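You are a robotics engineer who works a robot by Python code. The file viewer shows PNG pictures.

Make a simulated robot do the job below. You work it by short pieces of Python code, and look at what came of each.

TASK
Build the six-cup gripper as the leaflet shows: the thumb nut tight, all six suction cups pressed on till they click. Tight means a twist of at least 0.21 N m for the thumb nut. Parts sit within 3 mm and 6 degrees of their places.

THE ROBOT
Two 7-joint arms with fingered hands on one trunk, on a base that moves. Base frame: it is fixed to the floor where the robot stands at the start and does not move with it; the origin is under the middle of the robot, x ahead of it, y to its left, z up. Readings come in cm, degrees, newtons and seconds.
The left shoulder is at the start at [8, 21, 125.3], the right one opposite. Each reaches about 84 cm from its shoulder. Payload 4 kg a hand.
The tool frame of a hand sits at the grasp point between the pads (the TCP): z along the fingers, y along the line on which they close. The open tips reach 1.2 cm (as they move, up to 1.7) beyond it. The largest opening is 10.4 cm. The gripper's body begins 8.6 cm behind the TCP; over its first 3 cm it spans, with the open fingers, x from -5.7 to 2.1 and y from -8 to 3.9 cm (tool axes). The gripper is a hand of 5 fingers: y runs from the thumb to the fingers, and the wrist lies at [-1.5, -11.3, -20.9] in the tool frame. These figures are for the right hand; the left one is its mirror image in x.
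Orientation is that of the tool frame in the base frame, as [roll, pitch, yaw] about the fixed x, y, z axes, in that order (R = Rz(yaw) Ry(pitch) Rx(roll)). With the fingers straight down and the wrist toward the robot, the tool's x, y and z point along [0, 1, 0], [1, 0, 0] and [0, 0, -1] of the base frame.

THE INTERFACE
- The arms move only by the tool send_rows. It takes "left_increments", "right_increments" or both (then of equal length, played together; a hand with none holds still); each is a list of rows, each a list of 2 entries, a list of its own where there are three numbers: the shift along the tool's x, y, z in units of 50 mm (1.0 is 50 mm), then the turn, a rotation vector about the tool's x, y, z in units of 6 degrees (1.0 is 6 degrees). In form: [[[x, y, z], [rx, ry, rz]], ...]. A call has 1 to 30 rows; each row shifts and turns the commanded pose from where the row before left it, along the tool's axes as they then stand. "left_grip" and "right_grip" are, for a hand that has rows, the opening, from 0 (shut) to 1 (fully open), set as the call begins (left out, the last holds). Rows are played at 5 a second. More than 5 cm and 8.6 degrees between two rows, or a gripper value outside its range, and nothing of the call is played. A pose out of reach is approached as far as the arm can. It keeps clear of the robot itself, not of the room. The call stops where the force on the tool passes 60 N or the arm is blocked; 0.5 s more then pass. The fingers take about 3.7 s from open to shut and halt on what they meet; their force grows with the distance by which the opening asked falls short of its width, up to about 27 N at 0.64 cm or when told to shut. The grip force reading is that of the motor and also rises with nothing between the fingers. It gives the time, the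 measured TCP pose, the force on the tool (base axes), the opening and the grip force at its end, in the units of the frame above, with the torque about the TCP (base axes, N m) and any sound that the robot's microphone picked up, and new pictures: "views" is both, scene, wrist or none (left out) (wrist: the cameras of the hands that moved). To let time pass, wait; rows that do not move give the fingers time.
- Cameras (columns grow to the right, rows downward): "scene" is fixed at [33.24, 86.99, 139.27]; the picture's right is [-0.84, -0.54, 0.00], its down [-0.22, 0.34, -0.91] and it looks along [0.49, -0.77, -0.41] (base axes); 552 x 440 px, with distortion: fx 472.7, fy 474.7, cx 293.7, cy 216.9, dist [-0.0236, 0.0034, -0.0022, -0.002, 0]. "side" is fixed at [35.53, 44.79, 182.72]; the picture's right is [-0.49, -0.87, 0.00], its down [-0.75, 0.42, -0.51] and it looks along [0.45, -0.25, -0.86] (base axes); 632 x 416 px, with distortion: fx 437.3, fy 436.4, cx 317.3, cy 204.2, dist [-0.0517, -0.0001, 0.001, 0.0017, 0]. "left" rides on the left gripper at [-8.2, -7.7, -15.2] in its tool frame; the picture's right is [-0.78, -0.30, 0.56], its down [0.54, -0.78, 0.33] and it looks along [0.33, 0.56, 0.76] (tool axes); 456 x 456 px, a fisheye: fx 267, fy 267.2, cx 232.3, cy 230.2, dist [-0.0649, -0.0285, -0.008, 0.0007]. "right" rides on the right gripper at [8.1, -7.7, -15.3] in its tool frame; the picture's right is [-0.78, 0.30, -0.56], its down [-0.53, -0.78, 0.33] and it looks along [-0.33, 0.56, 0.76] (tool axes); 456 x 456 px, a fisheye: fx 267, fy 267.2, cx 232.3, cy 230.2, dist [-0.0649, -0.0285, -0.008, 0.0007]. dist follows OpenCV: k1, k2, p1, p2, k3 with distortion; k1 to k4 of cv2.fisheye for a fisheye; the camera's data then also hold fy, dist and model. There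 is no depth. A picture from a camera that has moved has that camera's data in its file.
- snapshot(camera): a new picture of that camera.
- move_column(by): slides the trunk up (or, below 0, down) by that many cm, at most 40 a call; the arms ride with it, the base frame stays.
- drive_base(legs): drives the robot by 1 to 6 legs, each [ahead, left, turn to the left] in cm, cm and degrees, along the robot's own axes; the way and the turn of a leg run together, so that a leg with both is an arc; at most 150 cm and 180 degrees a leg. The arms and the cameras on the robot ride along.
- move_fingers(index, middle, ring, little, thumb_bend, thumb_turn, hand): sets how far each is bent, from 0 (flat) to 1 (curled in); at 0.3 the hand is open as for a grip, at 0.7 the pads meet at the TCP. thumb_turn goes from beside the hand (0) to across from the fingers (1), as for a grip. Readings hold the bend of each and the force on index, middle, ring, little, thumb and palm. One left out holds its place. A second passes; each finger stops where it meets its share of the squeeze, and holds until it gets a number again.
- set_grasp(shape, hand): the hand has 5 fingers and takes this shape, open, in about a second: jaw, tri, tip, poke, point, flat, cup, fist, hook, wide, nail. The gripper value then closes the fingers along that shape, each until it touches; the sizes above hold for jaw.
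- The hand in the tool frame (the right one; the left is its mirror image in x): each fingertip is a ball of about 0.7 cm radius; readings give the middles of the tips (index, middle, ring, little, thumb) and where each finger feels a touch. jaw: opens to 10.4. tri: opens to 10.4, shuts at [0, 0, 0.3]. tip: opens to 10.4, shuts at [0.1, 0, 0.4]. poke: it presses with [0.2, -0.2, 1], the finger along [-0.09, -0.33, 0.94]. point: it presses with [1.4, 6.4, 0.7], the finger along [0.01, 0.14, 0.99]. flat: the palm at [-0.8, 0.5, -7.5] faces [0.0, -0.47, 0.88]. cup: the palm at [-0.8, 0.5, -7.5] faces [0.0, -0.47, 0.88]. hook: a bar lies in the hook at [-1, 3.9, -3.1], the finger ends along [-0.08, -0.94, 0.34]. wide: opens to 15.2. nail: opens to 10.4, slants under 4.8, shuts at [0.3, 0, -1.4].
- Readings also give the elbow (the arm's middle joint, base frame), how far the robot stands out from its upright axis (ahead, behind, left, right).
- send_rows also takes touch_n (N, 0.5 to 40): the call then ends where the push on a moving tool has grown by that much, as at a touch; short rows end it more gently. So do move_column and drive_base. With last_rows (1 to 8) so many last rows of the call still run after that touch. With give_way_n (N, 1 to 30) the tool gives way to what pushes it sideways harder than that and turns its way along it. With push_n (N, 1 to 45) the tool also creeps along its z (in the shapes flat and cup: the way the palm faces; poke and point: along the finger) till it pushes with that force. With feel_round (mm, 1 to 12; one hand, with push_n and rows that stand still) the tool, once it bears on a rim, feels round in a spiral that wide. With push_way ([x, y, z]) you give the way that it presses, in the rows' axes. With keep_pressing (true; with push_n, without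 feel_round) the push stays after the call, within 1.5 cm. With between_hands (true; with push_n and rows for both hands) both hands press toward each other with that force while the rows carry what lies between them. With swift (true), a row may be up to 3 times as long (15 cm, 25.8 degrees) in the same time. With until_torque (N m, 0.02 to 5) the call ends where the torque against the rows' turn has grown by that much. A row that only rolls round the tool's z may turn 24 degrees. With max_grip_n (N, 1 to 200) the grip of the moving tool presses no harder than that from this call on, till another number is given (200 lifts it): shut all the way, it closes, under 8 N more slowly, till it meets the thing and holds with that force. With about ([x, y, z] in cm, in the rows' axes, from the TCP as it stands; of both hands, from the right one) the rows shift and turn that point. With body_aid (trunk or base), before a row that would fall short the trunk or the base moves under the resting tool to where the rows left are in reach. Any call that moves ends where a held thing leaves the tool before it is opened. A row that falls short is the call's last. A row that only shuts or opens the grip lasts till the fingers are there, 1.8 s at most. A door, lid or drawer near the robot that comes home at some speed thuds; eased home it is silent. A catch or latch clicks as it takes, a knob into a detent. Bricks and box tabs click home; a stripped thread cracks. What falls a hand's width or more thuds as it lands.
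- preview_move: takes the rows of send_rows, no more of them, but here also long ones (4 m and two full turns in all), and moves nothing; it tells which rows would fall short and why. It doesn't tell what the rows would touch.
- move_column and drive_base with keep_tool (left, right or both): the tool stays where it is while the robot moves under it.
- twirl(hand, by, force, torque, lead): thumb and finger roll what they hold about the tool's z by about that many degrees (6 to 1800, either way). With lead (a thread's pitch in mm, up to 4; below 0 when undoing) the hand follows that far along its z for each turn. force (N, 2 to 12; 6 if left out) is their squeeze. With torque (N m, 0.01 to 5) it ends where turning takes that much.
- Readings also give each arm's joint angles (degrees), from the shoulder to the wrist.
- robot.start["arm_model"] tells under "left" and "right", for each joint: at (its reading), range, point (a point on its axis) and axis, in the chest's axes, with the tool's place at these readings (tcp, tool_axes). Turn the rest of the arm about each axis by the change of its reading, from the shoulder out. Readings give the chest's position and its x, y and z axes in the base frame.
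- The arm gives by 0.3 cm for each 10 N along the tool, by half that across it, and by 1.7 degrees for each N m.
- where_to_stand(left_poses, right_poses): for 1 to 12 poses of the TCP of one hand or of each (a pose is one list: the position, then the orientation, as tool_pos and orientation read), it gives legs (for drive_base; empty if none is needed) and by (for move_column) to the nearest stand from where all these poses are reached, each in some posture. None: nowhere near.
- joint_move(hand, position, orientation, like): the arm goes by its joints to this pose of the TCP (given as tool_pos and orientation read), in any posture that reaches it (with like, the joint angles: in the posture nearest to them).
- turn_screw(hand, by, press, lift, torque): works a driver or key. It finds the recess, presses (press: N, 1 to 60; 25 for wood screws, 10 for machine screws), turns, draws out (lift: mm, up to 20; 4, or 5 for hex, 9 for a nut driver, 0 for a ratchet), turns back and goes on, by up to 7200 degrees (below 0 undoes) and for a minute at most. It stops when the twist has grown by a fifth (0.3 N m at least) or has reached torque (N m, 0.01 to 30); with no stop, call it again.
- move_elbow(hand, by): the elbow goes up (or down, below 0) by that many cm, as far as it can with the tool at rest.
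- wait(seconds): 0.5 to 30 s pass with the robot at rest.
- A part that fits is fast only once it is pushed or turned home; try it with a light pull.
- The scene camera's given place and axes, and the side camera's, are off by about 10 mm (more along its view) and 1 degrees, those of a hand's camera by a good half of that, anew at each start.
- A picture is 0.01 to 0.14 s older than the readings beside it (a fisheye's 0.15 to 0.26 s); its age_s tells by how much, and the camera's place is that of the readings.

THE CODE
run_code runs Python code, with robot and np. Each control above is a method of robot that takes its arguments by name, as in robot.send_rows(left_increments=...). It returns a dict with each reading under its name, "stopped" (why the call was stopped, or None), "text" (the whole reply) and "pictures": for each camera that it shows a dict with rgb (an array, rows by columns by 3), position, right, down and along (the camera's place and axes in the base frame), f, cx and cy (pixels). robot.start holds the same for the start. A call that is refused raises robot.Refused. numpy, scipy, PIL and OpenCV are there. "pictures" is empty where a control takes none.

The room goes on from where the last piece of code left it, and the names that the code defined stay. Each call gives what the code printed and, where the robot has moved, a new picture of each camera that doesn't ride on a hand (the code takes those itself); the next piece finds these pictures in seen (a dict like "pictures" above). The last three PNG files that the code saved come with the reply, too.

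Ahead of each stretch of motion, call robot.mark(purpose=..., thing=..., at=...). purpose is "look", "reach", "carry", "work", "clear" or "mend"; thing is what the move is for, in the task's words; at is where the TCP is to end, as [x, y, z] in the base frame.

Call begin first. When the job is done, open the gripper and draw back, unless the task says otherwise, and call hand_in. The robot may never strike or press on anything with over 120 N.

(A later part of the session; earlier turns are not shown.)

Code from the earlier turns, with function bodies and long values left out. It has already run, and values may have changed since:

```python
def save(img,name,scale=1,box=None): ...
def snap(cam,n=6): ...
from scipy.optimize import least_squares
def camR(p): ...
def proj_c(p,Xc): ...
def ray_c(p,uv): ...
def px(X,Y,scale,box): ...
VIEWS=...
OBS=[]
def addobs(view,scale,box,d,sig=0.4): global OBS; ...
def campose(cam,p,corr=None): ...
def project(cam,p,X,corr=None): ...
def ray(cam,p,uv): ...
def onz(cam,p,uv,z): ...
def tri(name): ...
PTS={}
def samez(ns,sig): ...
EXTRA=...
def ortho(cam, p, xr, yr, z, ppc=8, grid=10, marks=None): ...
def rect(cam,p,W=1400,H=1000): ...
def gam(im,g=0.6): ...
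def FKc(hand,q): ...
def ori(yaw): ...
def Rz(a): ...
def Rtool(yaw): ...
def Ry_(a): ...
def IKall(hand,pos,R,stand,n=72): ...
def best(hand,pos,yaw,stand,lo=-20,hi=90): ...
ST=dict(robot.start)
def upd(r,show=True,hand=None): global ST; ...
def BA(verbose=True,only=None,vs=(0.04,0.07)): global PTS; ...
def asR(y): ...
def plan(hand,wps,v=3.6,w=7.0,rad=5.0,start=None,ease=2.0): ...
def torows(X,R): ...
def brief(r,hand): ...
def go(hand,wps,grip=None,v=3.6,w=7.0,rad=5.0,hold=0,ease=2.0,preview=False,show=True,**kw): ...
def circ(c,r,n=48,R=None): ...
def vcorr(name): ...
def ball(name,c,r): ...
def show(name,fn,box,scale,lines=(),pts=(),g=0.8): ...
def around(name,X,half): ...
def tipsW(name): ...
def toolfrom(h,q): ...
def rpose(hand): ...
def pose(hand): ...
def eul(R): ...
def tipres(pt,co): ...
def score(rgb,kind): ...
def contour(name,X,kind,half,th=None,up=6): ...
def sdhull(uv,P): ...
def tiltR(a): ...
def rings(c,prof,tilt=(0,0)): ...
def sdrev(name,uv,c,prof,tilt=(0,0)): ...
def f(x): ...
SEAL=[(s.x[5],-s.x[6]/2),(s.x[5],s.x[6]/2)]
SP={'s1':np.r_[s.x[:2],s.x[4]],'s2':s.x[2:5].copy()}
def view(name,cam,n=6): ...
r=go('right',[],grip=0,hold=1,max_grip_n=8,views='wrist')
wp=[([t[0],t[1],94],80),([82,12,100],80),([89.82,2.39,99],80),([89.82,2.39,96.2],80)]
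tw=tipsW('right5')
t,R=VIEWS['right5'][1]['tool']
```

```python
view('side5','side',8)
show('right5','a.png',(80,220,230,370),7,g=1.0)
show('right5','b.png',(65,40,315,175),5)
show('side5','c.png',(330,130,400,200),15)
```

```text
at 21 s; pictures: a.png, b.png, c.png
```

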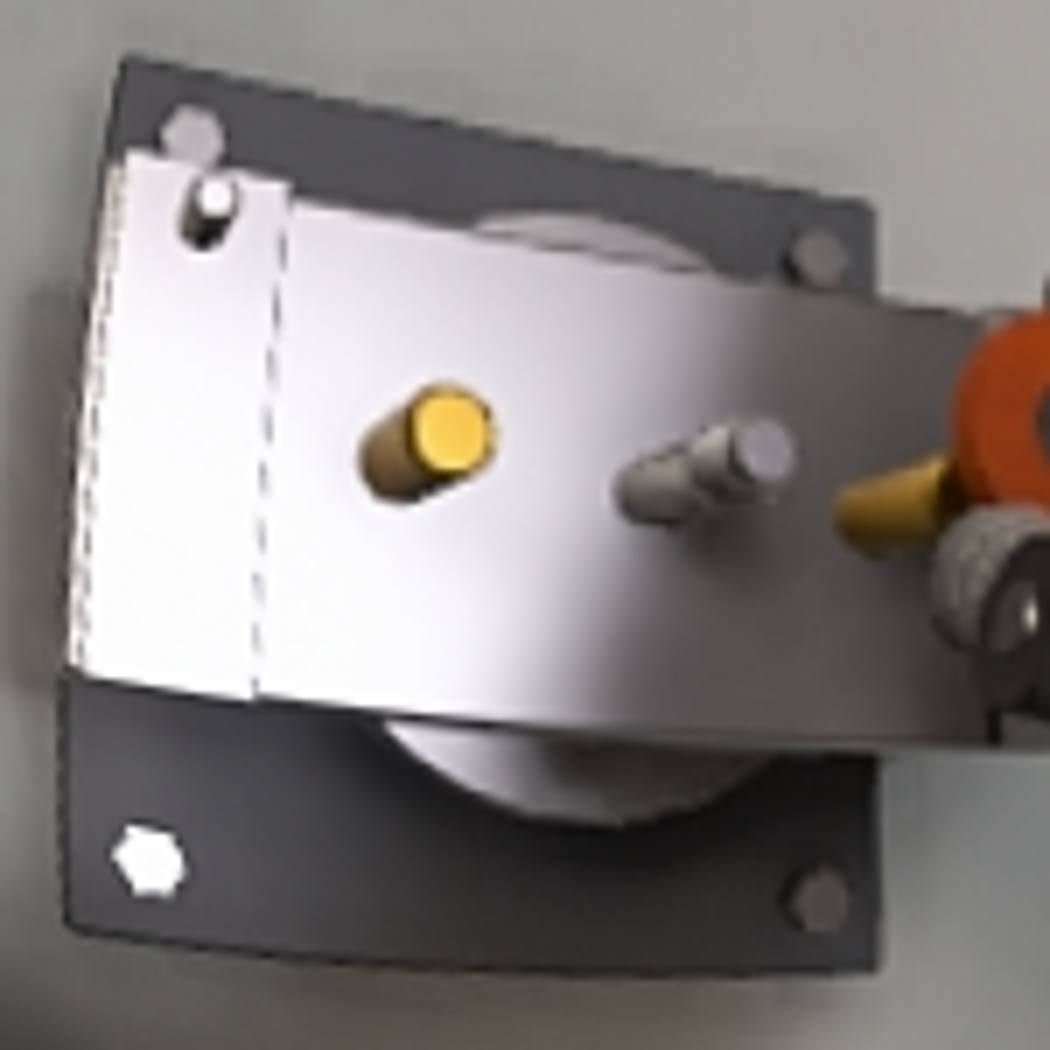

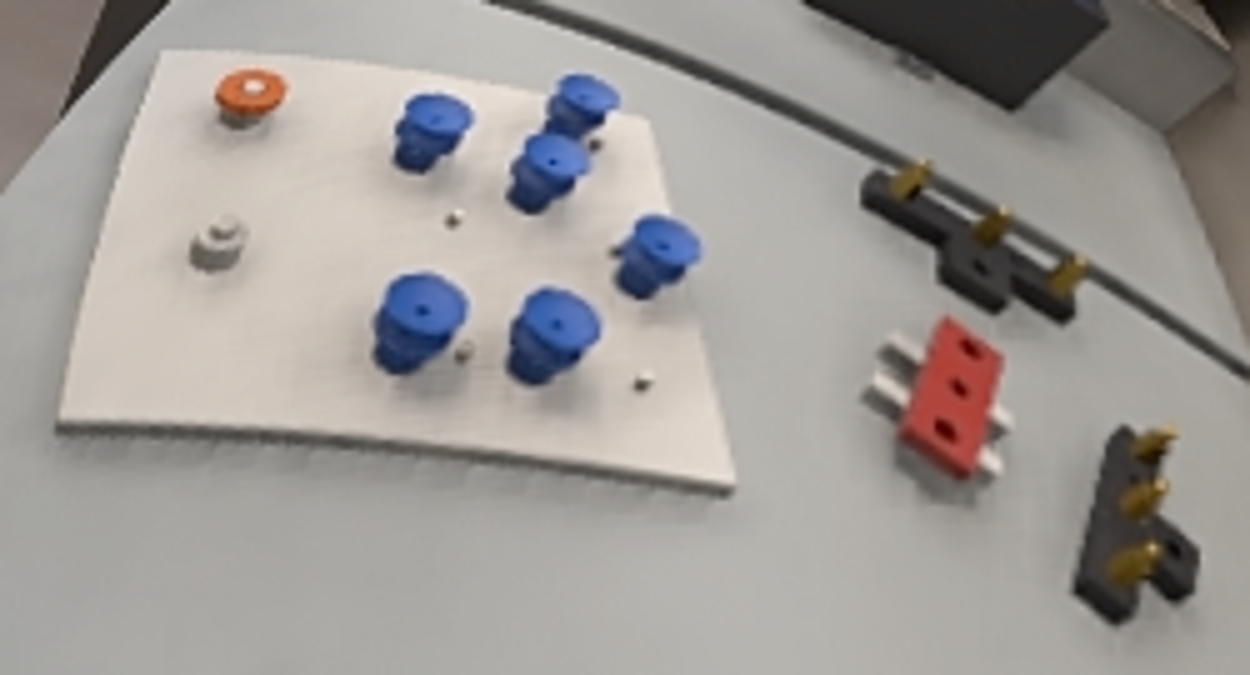

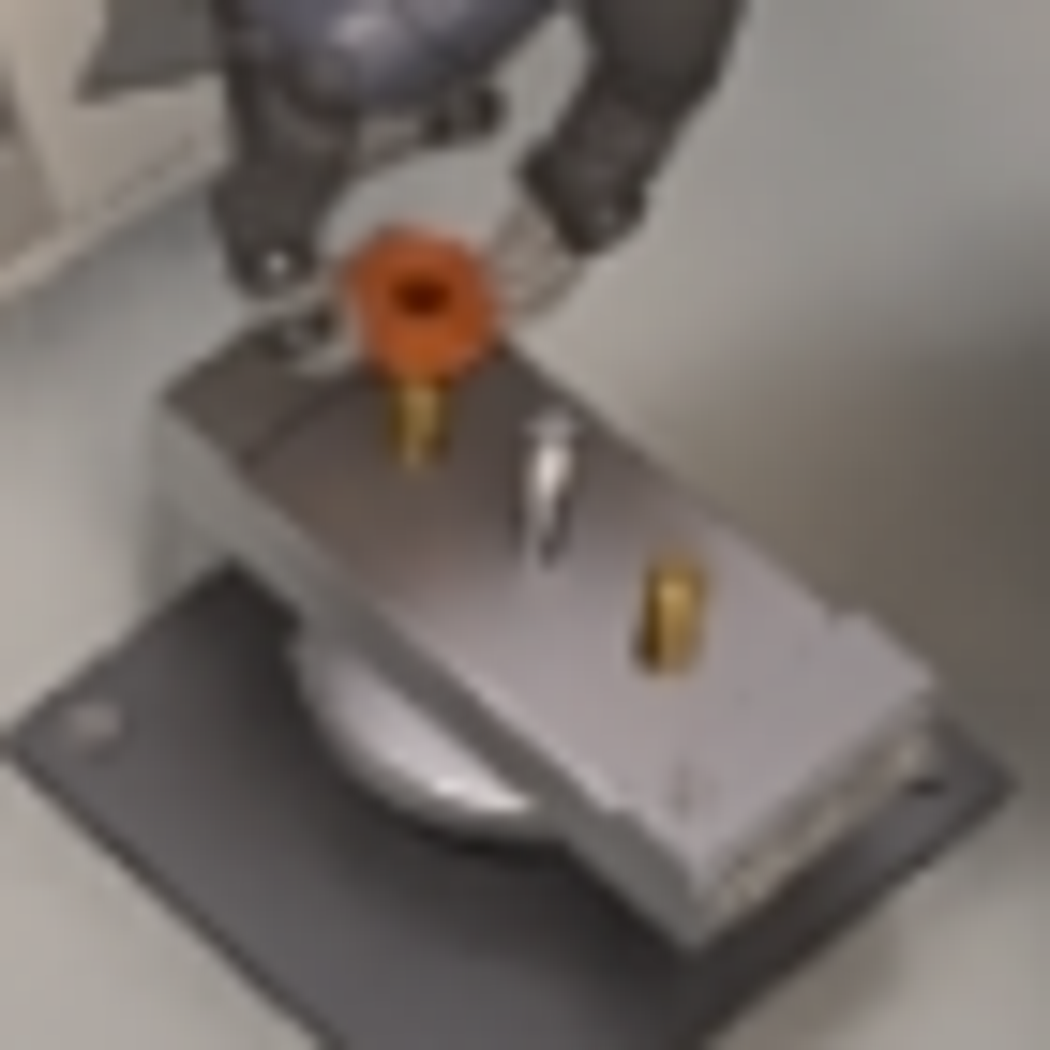

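```python
addobs('right5',7,(80,220),dict(f2=(125,55),f1=(876,201),f3=(68,930),f4=(882,972),pN=(452,427),stud=(765,448),pinN=(216,194),h2=(193,134),h1=(823,255),h3=(151,860),h4=(823,897)),0.3)
addobs('right5',5,(65,40),dict(t3=(161,50),t4=(649,119),t2=(57,421),t1=(737,483),s2=(254,85),cE=(435,119),cF=(582,99),cC=(553,160),cB=(662,246),cA=(557,325),cD2=(422,311),r1=(946,430),r2=(959,387),r3=(971,349),aH=(1173,550),bH=(982,266)))
addobs('right1',10,(95,290),dict(h1=(270,168),h2=(172,778),pinN=(462,938)),0.3)
addobs('right0',8,(125,50),dict(h2=(135,928),h3=(503,1094),f4=(628,803)))
addobs('side0',6,(220,135),dict(h1=(697,257),h2=(863,405)))
addobs('right3',4,(120,130),dict(h1=(868,1263)),0.5)
addobs('right2',4,(120,150),dict(h1=(767,1170)),0.5)
OBS=[(o[0],o[1],o[2],0.6) if o[1] in('pF','pN','stud') and o[0] in('scene0','side0','right0','left1') else o for o in OBS]
EXTRA+=[samez(['h1','h2','h3'],0.02),samez(['f3','f4'],0.02),lambda pt,co:np.r_[((pt['pF']+pt['pN'])/2-pt['stud'])[:2]/0.01,(np.linalg.norm(pt['pF']-pt['pN'])-6)/0.02]]
BA(only=['s1','s2','f1','f2','f3','f4','h1','h2','h3','pF','pN','stud','pinN'],vs=(0.07,0.1))
show('side5','a.png',(220,205,350,330),8,[],[PTS[k] for k in['cA','cB','cC','cD','cE','cF']])
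```

```text
scene [-0.05  0.79  1.52  0.56  0.31 -0.3 ] [0.25 0.23 0.23 0.12 0.14 0.12]
side [ 0.77  0.04 -0.06  0.02 -0.21 -0.03] [0.32 0.38 0.23 0.2  0.17 0.12]
left [-0.38 -0.   -0.58 -0.02  0.39 -0.43] [0.18 0.17 0.17 0.16 0.17 0.15]
right [-0.1  -0.27 -0.07 -0.08  0.2  -0.35] [0.06 0.07 0.13 0.11 0.1  0.11]
left0 [ 0.02 -0.   -0.02 -0.01  0.04 -0.02]
right0 [-0.02  0.   -0.01 -0.09 -0.02 -0.06]
left1 [-0.03  0.    0.    0.01 -0.02  0.01]
right1 [-0.04  0.01  0.01  0.04 -0.07 -0.06]
right2 [ 0.05  0.04  0.02 -0.04  0.02 -0.13]
right3 [-0.03 -0.    0.01 -0.02  0.01  0.15]
right4 [-0. -0.  0.  0.  0. -0.]
right5 [ 0.01 -0.01 -0.06  0.07  0.06  0.1 ]
f1 [91.78  9.52 85.41] [0.1  0.08 0.16] side0:0.5 left0:0.6 scene0:0.1 right0:0.1 right1:0.2 left1:0.4 right2:0.5 right3:0.5 right5:0.2
f2 [79.23  6.6  85.4 ] [0.08 0.07 0.16] side0:0.3 left0:0.7 scene0:0.2 right0:0.3 right1:0.4 right5:0.2
f3 [82.11 -5.93 85.4 ] [0.09 0.08 0.16] side0:0.3 left0:0.5 scene0:0.4 right0:0.5 right5:0.2
f4 [94.69 -3.11 85.4 ] [0.11 0.09 0.17] right5:0.1 right0:0.5
h1 [90.83  7.98 85.99] [0.1  0.08 0.16] right5:0.0 right1:0.1 side0:0.3 right3:0.3 right2:0.7
h2 [80.69  5.69 86.  ] [0.08 0.07 0.16] right5:0.2 right1:0.2 right0:0.1 side0:0.2
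h3 [83.04 -4.44 85.99] [0.09 0.07 0.16] right5:0.0 right0:0.2
pF [89.85  2.45 94.  ] [0.09 0.08 0.16] side0:0.6 scene0:0.2 right0:0.5 right1:0.0 left1:0.7
pN [84.    1.11 94.01] [0.09 0.07 0.16] side0:0.3 scene0:0.5 right0:0.5 right1:0.2 right5:0.1
pinN [80.98  2.65 93.26] [0.08 0.06 0.16] right5:0.0 right1:0.0
s1 [70.33 25.54 87.02] [0.08 0.07 0.16] side0:0.3 scene0:0.1 right0:0.2 left0:0.4 left1:0.5 right2:0.0 right3:0.1
s2 [66.7  32.67 87.02] [0.08 0.09 0.15] side0:0.2 scene0:0.2 right0:0.2 left0:0.0 left1:0.1 right2:0.1 right3:0.4 right5:0.4
stud [86.93  1.78 95.03] [0.09 0.07 0.15] side0:0.2 scene0:0.5 right0:0.5 right1:0.2 left1:0.3 right5:0.1
at 21 s; pictures: a.png
```

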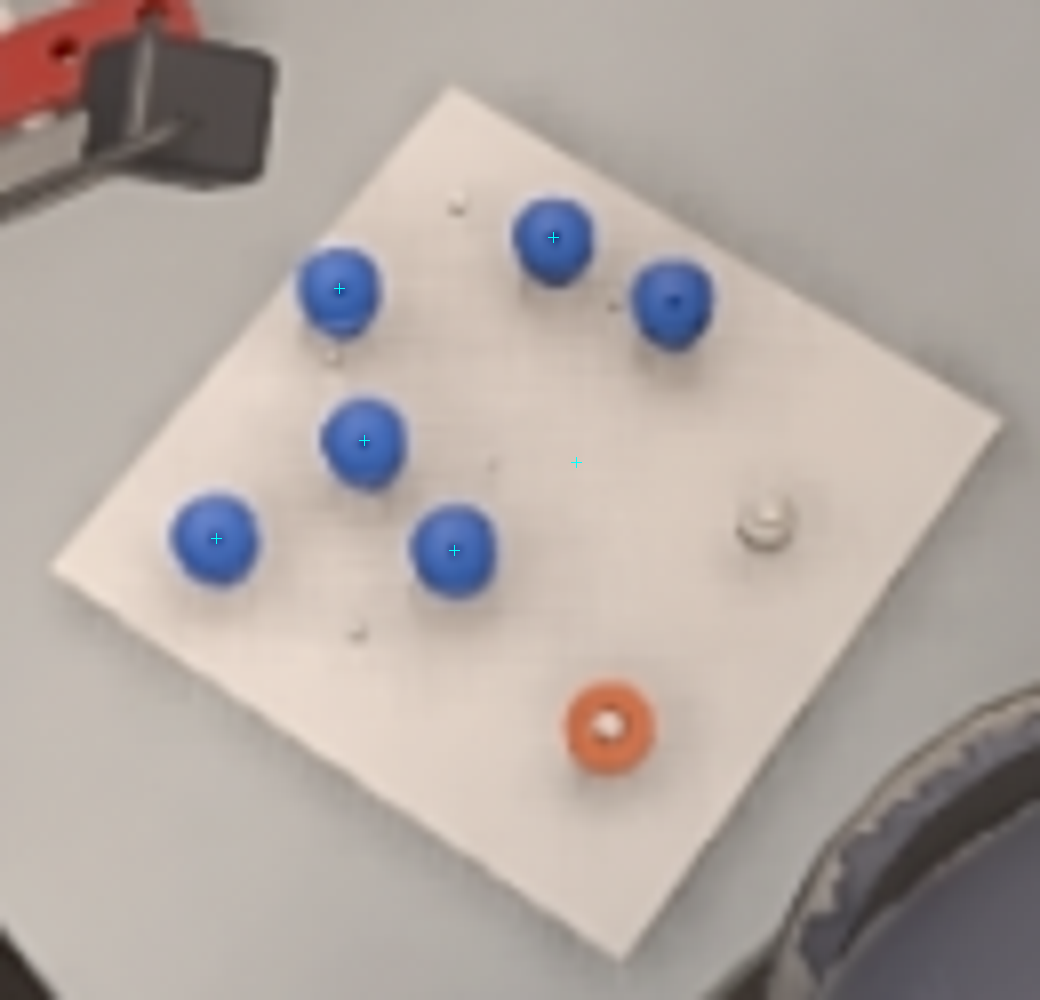

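```python
addobs('side5',8,(220,205),dict(cD2=(674,302)))
def vray(name,uv):
    cam,q=VIEWS[name]; o,R=campose(cam,q,vcorr(name)); return o,ray_c(q,uv)@R.T
def vz(name,uv,z):
    o,d=vray(name,uv); X=o+d*((z-o[2])/d[:,2])[:,None]; return X[0] if len(X)==1 else X
def tri2(obs):
    A=np.zeros((3,3));b=np.zeros(3)
    for v,uv,w in obs:
        o,d=vray(v,uv); d=d[0]; M=(np.eye(3)-np.outer(d,d))*w*w; A+=M; b+=M@o
    X=np.linalg.solve(A,b); print('res',[round(float(np.linalg.norm(project(*VIEWS[v],X,vcorr(v))[0]-uv)),2) for v,uv,w in obs]); return X
X=tri2([('right5',px(595,547,6,(135,190)),3),('side5',px(421,297,15,(330,130)),1)])
t,R=VIEWS['right5'][1]['tool']; print(X,R.T@(X-t))
c=contour('right5',X,'orange',26,th=45)
tw=tipsW('right5'); m=np.ones(len(c),bool)
for q,rr in [(tw[0],12),(tw[4],14),(PTS['pF'],8),(PTS['pF']-[0,0,1],12),(PTS['pF']-[0,0,2],12)]: m&=np.linalg.norm(c-project(*VIEWS['right5'],q,vcorr('right5')),axis=1)>rr
SEAL=[(1.3,-.15),(1.3,.15)]
s=least_squares(lambda x:np.r_[sdrev('right5',c[m],x[:3],SEAL,x[3:5]),(x[2]-X[2]+.15)*20],np.r_[X-[0,0,.15],0.1,0.1],loss='soft_l1',f_scale=.3); print(s.x,np.std(s.fun))
def fixframe():
    global FC,FA
    FC=np.r_[PTS['stud'][:2],0]; d=PTS['pF']-PTS['pN']; FA=np.degrees(np.arctan2(d[1],d[0])); print(FC,FA)
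fixframe()
def F(u,v,z): return FC+Rz(FA)@np.array([u,v,z])
print('pin',Rz(FA).T@(PTS['pinN']-FC))
def fixlines():
    L=[]
    for u in(-3,3): L+=[circ(F(u,0,92),.4),circ(F(u,0,94),.33)]
    L+=[circ(F(0,0,92),.3),circ(F(0,0,95),.27)]
    for sg in(-1,1):
        L+=[circ(F(5.6*sg,-2.2*sg,93.3),.16),circ(F(5.6*sg,-2.2*sg,92.3),.2),[F(4.5*sg,3,92.3),F(6.5*sg,3,92.3),F(6.5*sg,-3,92.3),F(4.5*sg,-3,92.3),F(4.5*sg,3,92.3)]]
    return L
show('right5','a.png',(80,220,260,350),7,rings(s.x[:3],SEAL,s.x[3:5])+rings(s.x[:3],[(.5,.15),(.5,-.15)],s.x[3:5])+fixlines())
```

```text
res [0.1, 0.25]
[89.81  2.76 96.19] [-0.12  0.23  0.18]
[89.79  2.75 96.06 -2.67 -3.39] 0.2016283415464983
[86.93  1.78  0.  ] 12.912452399887123
pin [-5.6   2.17 93.26]
at 21 s; pictures: a.png
```

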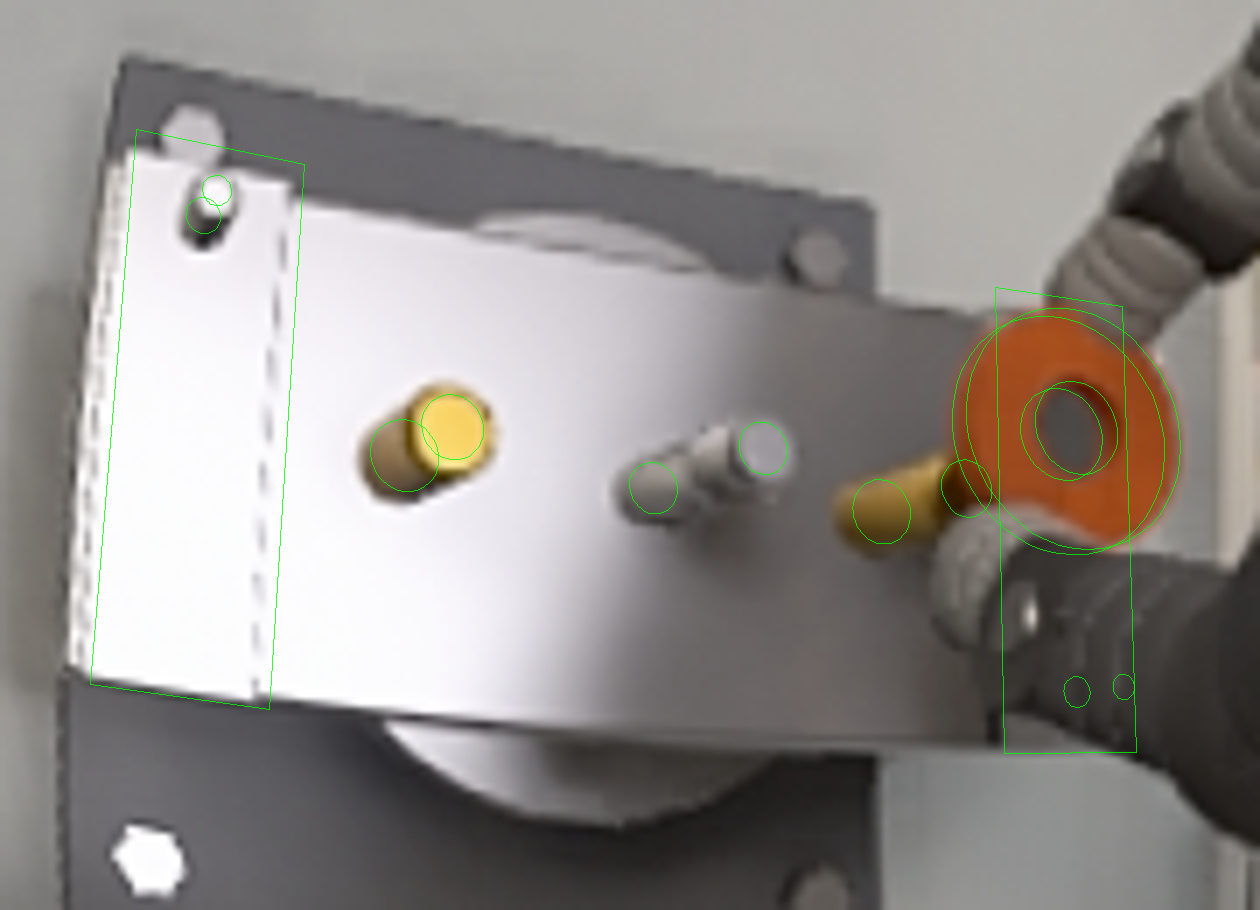

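```python
def rel(hand,ds,dR=None,**kw):
    t,R=pose(hand); ds=np.atleast_2d(ds)
    return go(hand,[(t+d,R if dR is None else dR@R) for d in ds],**kw)
def fixlines():
    L=[]
    for u in(-3,3): L+=[circ(F(u,0,91.6),.45),circ(F(u,0,94),.36)]
    L+=[circ(F(0,0,91.6),.35),circ(F(0,0,95),.27)]
    for sg in(-1,1):
        L+=[circ(F(5.6*sg,-2.2*sg,93.26),.16),circ(F(5.6*sg,-2.2*sg,91.9),.25),[F(4.6*sg,2.9,91.9),F(6.6*sg,2.9,91.9),F(6.6*sg,-2.9,91.9),F(4.6*sg,-2.9,91.9),F(4.6*sg,2.9,91.9)]]
    return L
inh=R.T@(s.x[:3]-t); stilt=s.x[3:5]
rel('right',[0.06,-0.30,-1.72],v=0.8)
view('right6','right'); view('side6','side'); t,R=VIEWS['right6'][1]['tool']; sc=t+R@inh; print(sc)
show('right6','a.png',(80,210,260,340),7,rings(sc,SEAL,stilt)+fixlines())
show('right6','b.png',(200,250,265,315),15)
show('side6','c.png',(330,130,400,200),15,rings(sc,SEAL,stilt)+fixlines())
```

```text
time: 21.9
right_tool_pos: [90.06, 2.22, 94.83]
right_orientation: [-179.7, 0.2, 170.0]
right_contact_force: [-0.4, 0.1, -0.1]
right_wrist_torque: [0.01, 0.01, 0.0]
right_width: 2.02
right_grasp_force: 7.8
right_finger forces: [7.5, 0.0, 0.1, 0.0, 7.5, 0.0]
right_touch: [[0.02, 1.44, 0.39], -, -, -, [0.1, -1.02, 0.25]]
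right_joint angles: [-6.9, 44.7, 12.7, 68.6, 28.8, -105.2, -73.3]
right joints allow a turn about the tool's z of: [220.0, -90.0]
index [-0.03  1.87  0.44] thumb [ 0.   -1.67  0.25] mid [-0.01  0.1   0.34]
right6 tool [89.77  2.24 94.59] [-179.81    0.04  170.05]
[89.91  2.43 94.27]
at 22 s; pictures: scene, side, a.png, b.png, c.png
```

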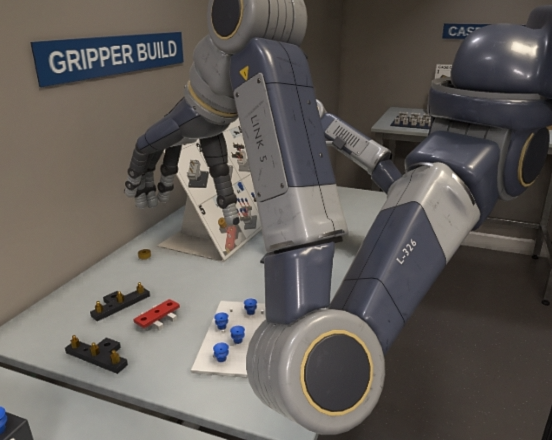

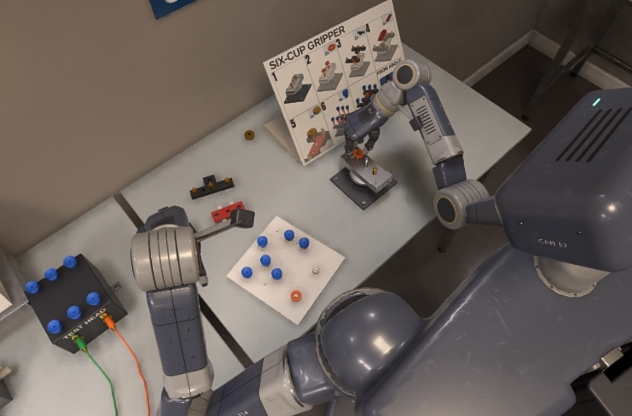

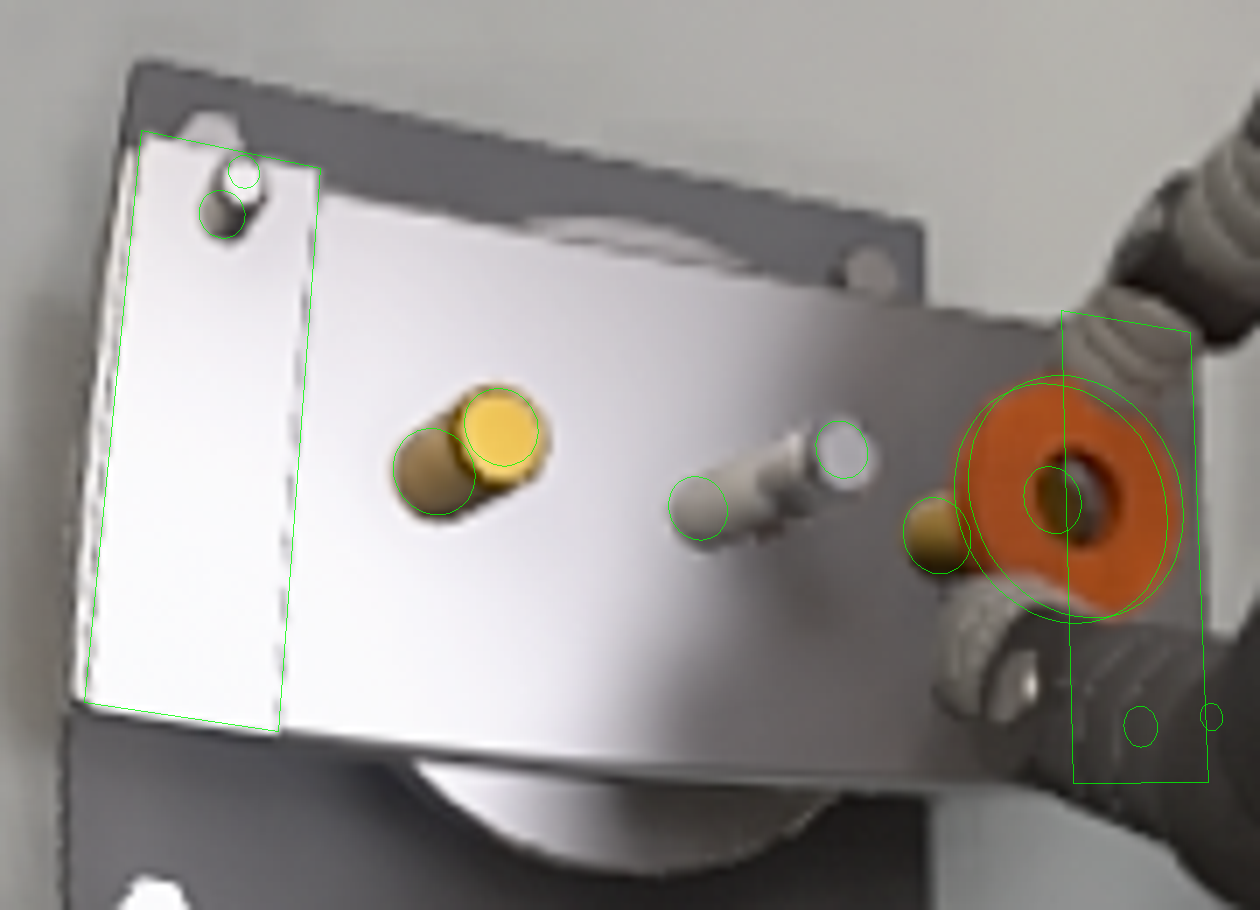

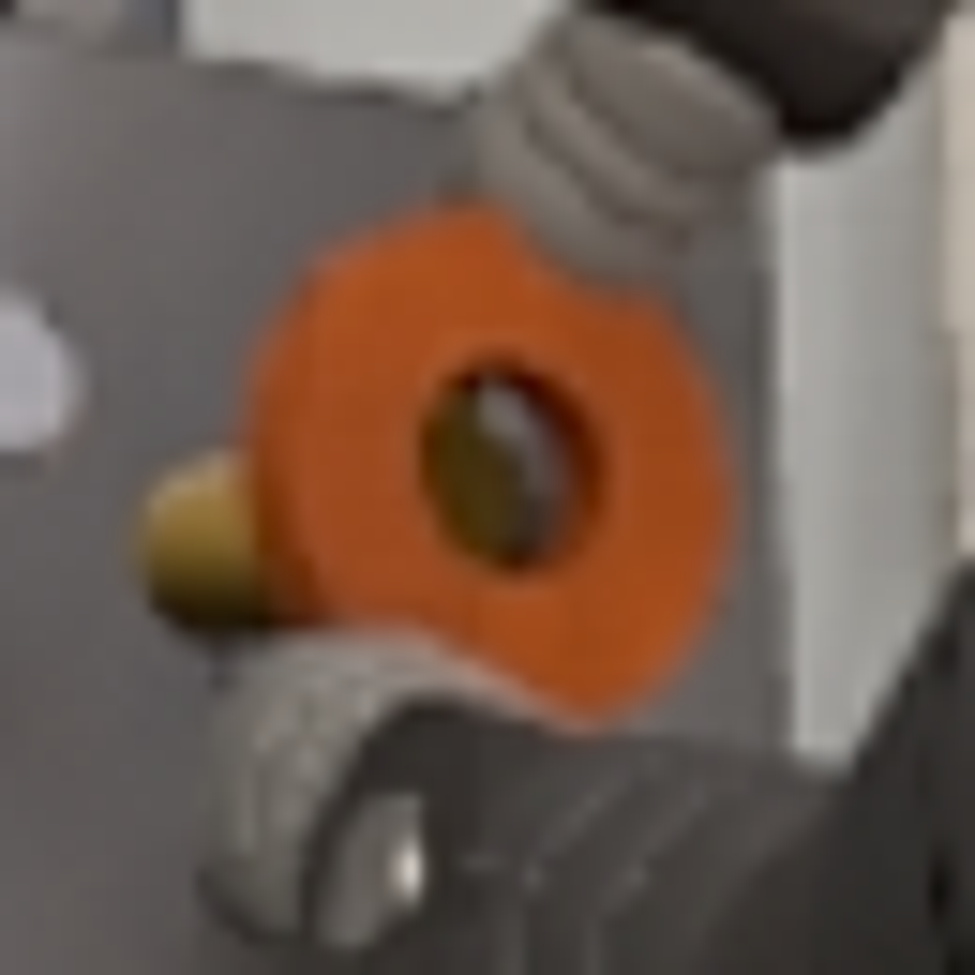

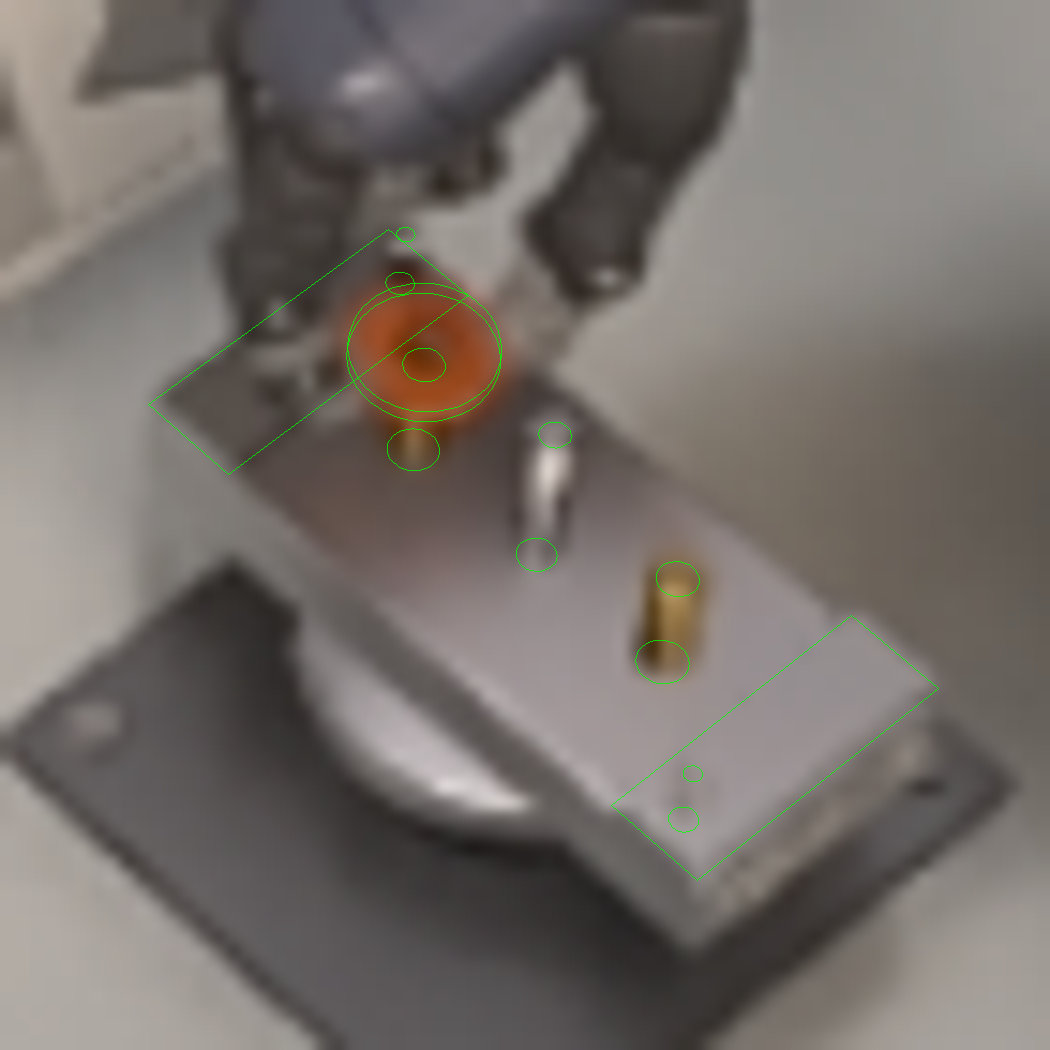

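```python
rel('right',[[-0.03,-0.02,-0.15],[-0.03,-0.02,-1.75]],v=0.3,rad=0.05,ease=1,touch_n=2.5)
view('right7','right'); t,R=VIEWS['right7'][1]['tool']; sc=t+R@inh; print(sc)
show('right7','a.png',(80,200,270,340),7,rings(sc,SEAL,stilt)+fixlines())
```

```text
time: 24.0
right_tool_pos: [89.64, 2.21, 93.3]
right_orientation: [-179.8, 0.2, 170.0]
right_contact_force: [1.3, 0.8, 0.4]
right_wrist_torque: [0.04, -0.04, 0.04]
right_width: 2.01
right_grasp_force: 7.9
right_finger forces: [7.6, 0.0, 0.1, 0.0, 7.1, 0.1]
right_touch: [[-0.03, 1.35, 0.35], -, -, -, [0.04, -1.03, 0.32]]
right_joint angles: [-6.8, 43.1, 12.6, 68.0, 28.9, -103.4, -74.5]
right joints allow a turn about the tool's z of: [230.0, -80.0]
stopped in row 7 (right hand): the force on the tool changed by as much as was asked; the commanded pose now lies on the row's line, as far along as the tool got
index [0.   1.89 0.34] thumb [ 0.05 -1.5   0.24] mid [0.03 0.19 0.29]
right7 tool [89.68  2.28 93.17] [-179.86    0.09  170.01]
[89.82  2.48 92.86]
at 24 s; pictures: scene, side, a.png
```

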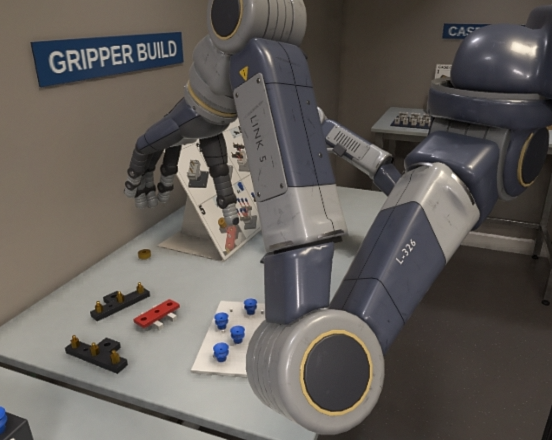

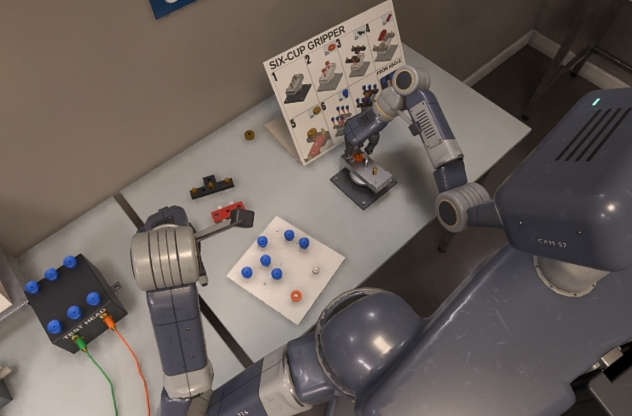

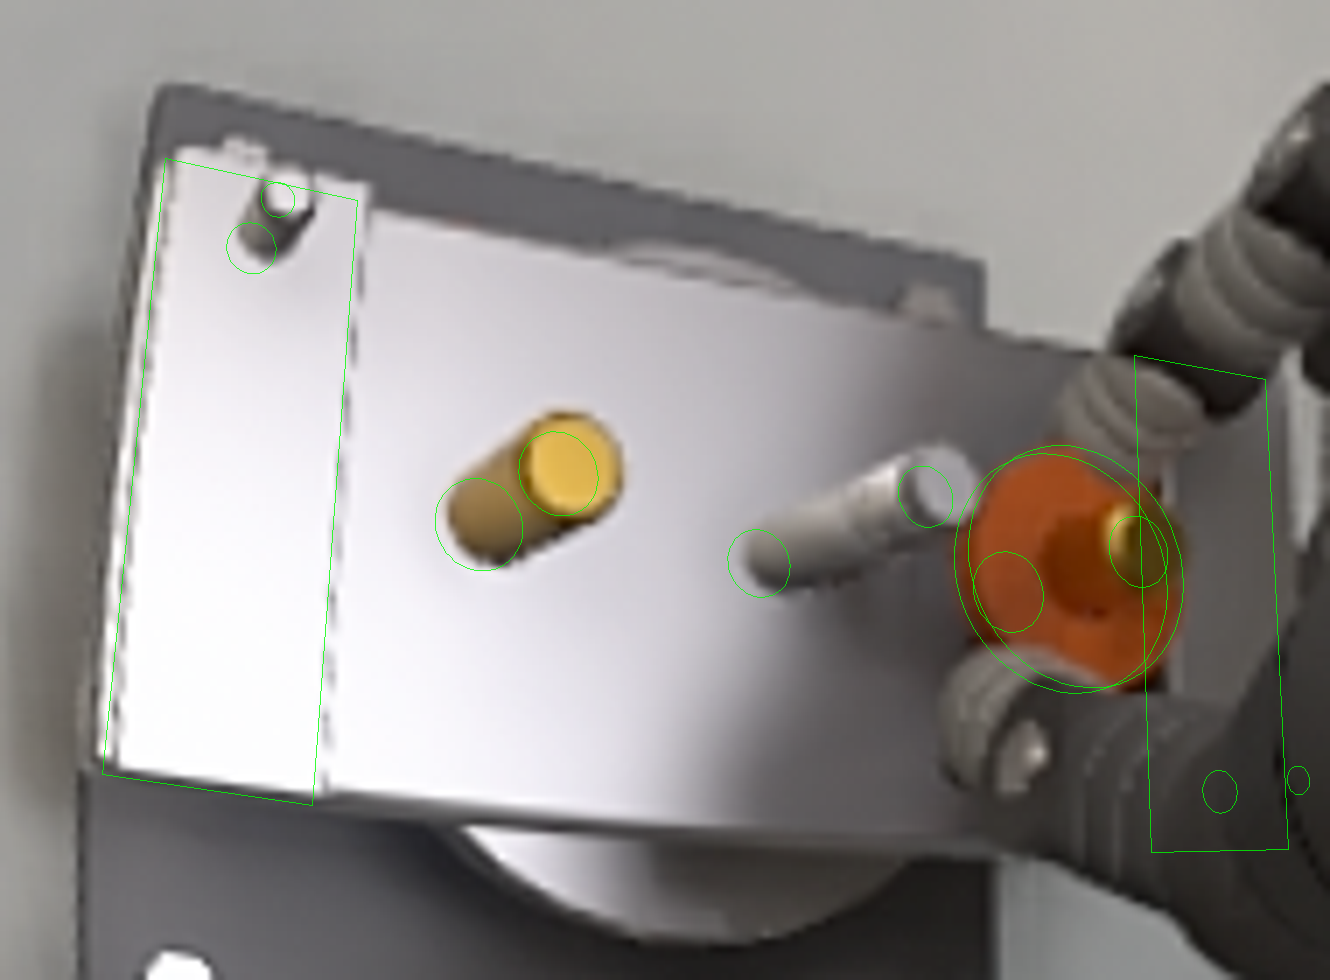

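```python
addobs('right6',7,(80,210),dict(f2=(136,60),f1=(923,222),pN=(504,431),stud=(846,452),pinN=(246,176),h1=(872,271)),0.3)
addobs('right7',7,(80,200),dict(f2=(162,81),f1=(987,260),pN=(572,463),stud=(939,487),pinN=(291,192)),0.3)
robot.mark(purpose='clear',thing='first orange seal ring',at=[89.7,2.3,98])
go('right',[],grip=0.42,hold=1)
view('right8','right')
show('right8','a.png',(80,200,270,340),7,rings(F(3,0,91.75),SEAL))
```

```text
time: 26.1
right_tool_pos: [89.66, 2.21, 93.32]
right_orientation: [-179.8, 0.2, 170.0]
right_contact_force: [0.1, 0.0, 1.2]
right_mean force: [0.18, -0.07, 0.28]
right_wrist_torque: [0.06, -0.02, 0.0]
right_width: 4.4
right_grasp_force: 0.2
right_finger forces: [0.9, 0.0, 0.1, 0.0, 0.0, 0.1]
right_touch: [[0.22, 3.15, 1.27], -, -, -, -]
right_joint angles: [-6.8, 43.0, 12.6, 68.1, 28.9, -103.3, -74.5]
right joints allow a turn about the tool's z of: [230.0, -80.0]
index [-0.02  2.87  0.4 ] thumb [ 0.11 -2.99  0.34] mid [ 0.04 -0.06  0.37]
right8 tool [89.55  2.16 93.14] [-179.87    0.17  170.04]
at 26 s; pictures: scene, side, a.png
```

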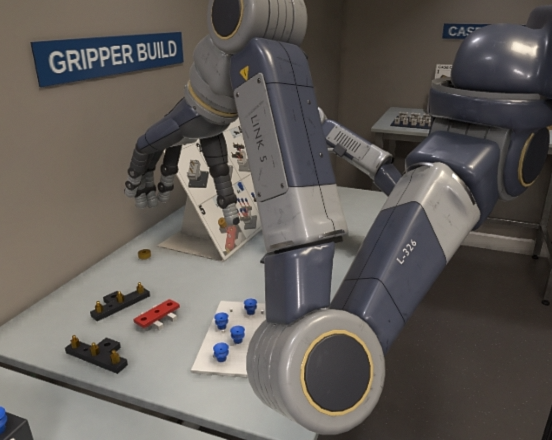

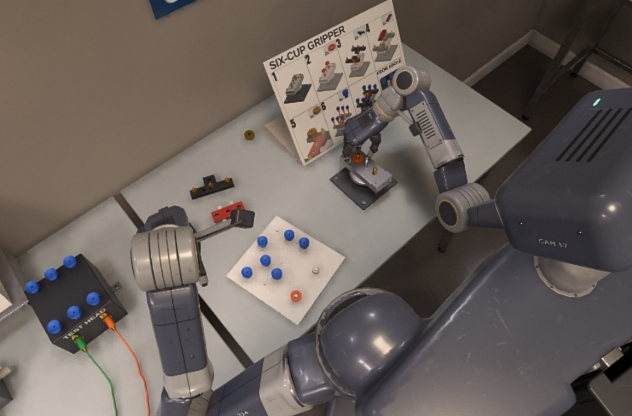

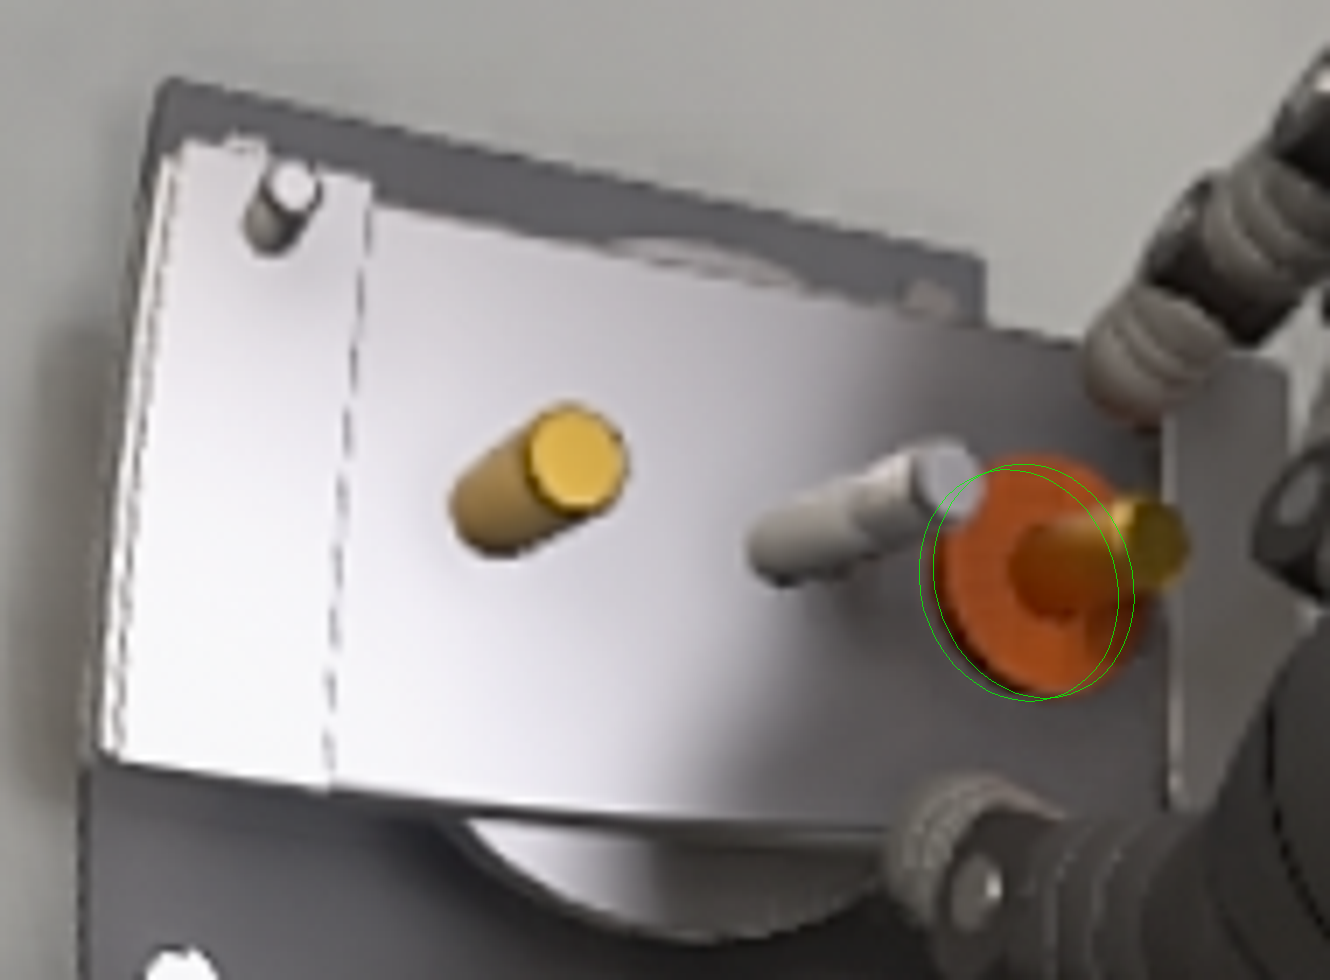

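```python
addobs('right8',7,(80,200),dict(f2=(163,76),f1=(988,255),pN=(576,457),stud=(945,482),pinN=(294,184),pF=(1155,541)),0.3)
VIEWS.pop('right4',None)
BA(only=['s1','s2','f1','f2','pF','pN','stud','pinN','cD2'],vs=(0.08,0.1)); fixframe()
show('right8','a.png',(80,200,270,340),7,rings(F(3,0,91.75),SEAL)+fixlines())
```

```text
scene [-0.01  0.79  1.59  0.57  0.3  -0.33] [0.25 0.23 0.23 0.12 0.14 0.12]
side [ 0.74  0.03 -0.01  0.02 -0.18 -0.06] [0.32 0.38 0.23 0.2  0.17 0.12]
left [-0.38 -0.   -0.59 -0.02  0.4  -0.46] [0.18 0.17 0.17 0.16 0.17 0.15]
right [-0.11 -0.3  -0.09 -0.12  0.2  -0.39] [0.06 0.07 0.13 0.11 0.09 0.11]
left0 [ 0.02 -0.01 -0.02 -0.    0.03 -0.03]
right0 [-0.01 -0.01 -0.02 -0.06 -0.01 -0.05]
left1 [-0.03  0.01  0.    0.   -0.02  0.01]
right1 [-0.04  0.    0.01  0.04 -0.08 -0.07]
right2 [ 0.06  0.04  0.02 -0.02  0.02 -0.13]
right3 [-0.01 -0.01  0.   -0.01  0.02  0.16]
right5 [ 0.04 -0.02 -0.07  0.12  0.03  0.12]
right6 [-0.02 -0.04 -0.04  0.04  0.14  0.07]
right7 [-0.07  0.05 -0.02 -0.06 -0.08 -0.04]
right8 [ 0.02  0.03  0.09 -0.07 -0.03 -0.05]
cD2 [77.36 24.87 87.57] [0.09 0.11 0.17] right5:0.1 side5:0.2
f1 [91.75  9.54 85.48] [0.08 0.07 0.15] side0:0.6 left0:0.6 scene0:0.2 right0:0.1 right1:0.2 left1:0.4 right2:0.6 right3:0.5 right5:0.1 right6:0.5 right7:0.3 right8:0.3
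f2 [79.19  6.61 85.47] [0.07 0.06 0.15] side0:0.3 left0:0.7 scene0:0.2 right0:0.2 right1:0.4 right5:0.4 right6:0.4 right7:0.2 right8:0.2
pF [89.85  2.46 94.03] [0.08 0.06 0.14] side0:0.5 scene0:0.2 right0:0.4 right1:0.1 left1:0.7 right8:0.1
pN [83.99  1.13 94.04] [0.07 0.06 0.14] side0:0.3 scene0:0.5 right0:0.4 right1:0.3 right5:0.1 right6:0.2 right7:0.0 right8:0.0
pinN [80.97  2.67 93.33] [0.07 0.06 0.15] right5:0.1 right1:0.1 right6:0.2 right7:0.2 right8:0.0
s1 [70.31 25.53 87.07] [0.08 0.07 0.15] side0:0.3 scene0:0.1 right0:0.2 left0:0.4 left1:0.5 right2:0.0 right3:0.1
s2 [66.68 32.65 87.08] [0.08 0.09 0.15] side0:0.2 scene0:0.2 right0:0.2 left0:0.0 left1:0.1 right2:0.1 right3:0.4 right5:0.4
stud [86.92  1.8  95.06] [0.07 0.06 0.14] side0:0.2 scene0:0.5 right0:0.5 right1:0.2 left1:0.3 right5:0.2 right6:0.3 right7:0.2 right8:0.1
[86.92  1.8   0.  ] 12.718237859410436
at 26 s; pictures: a.png
```

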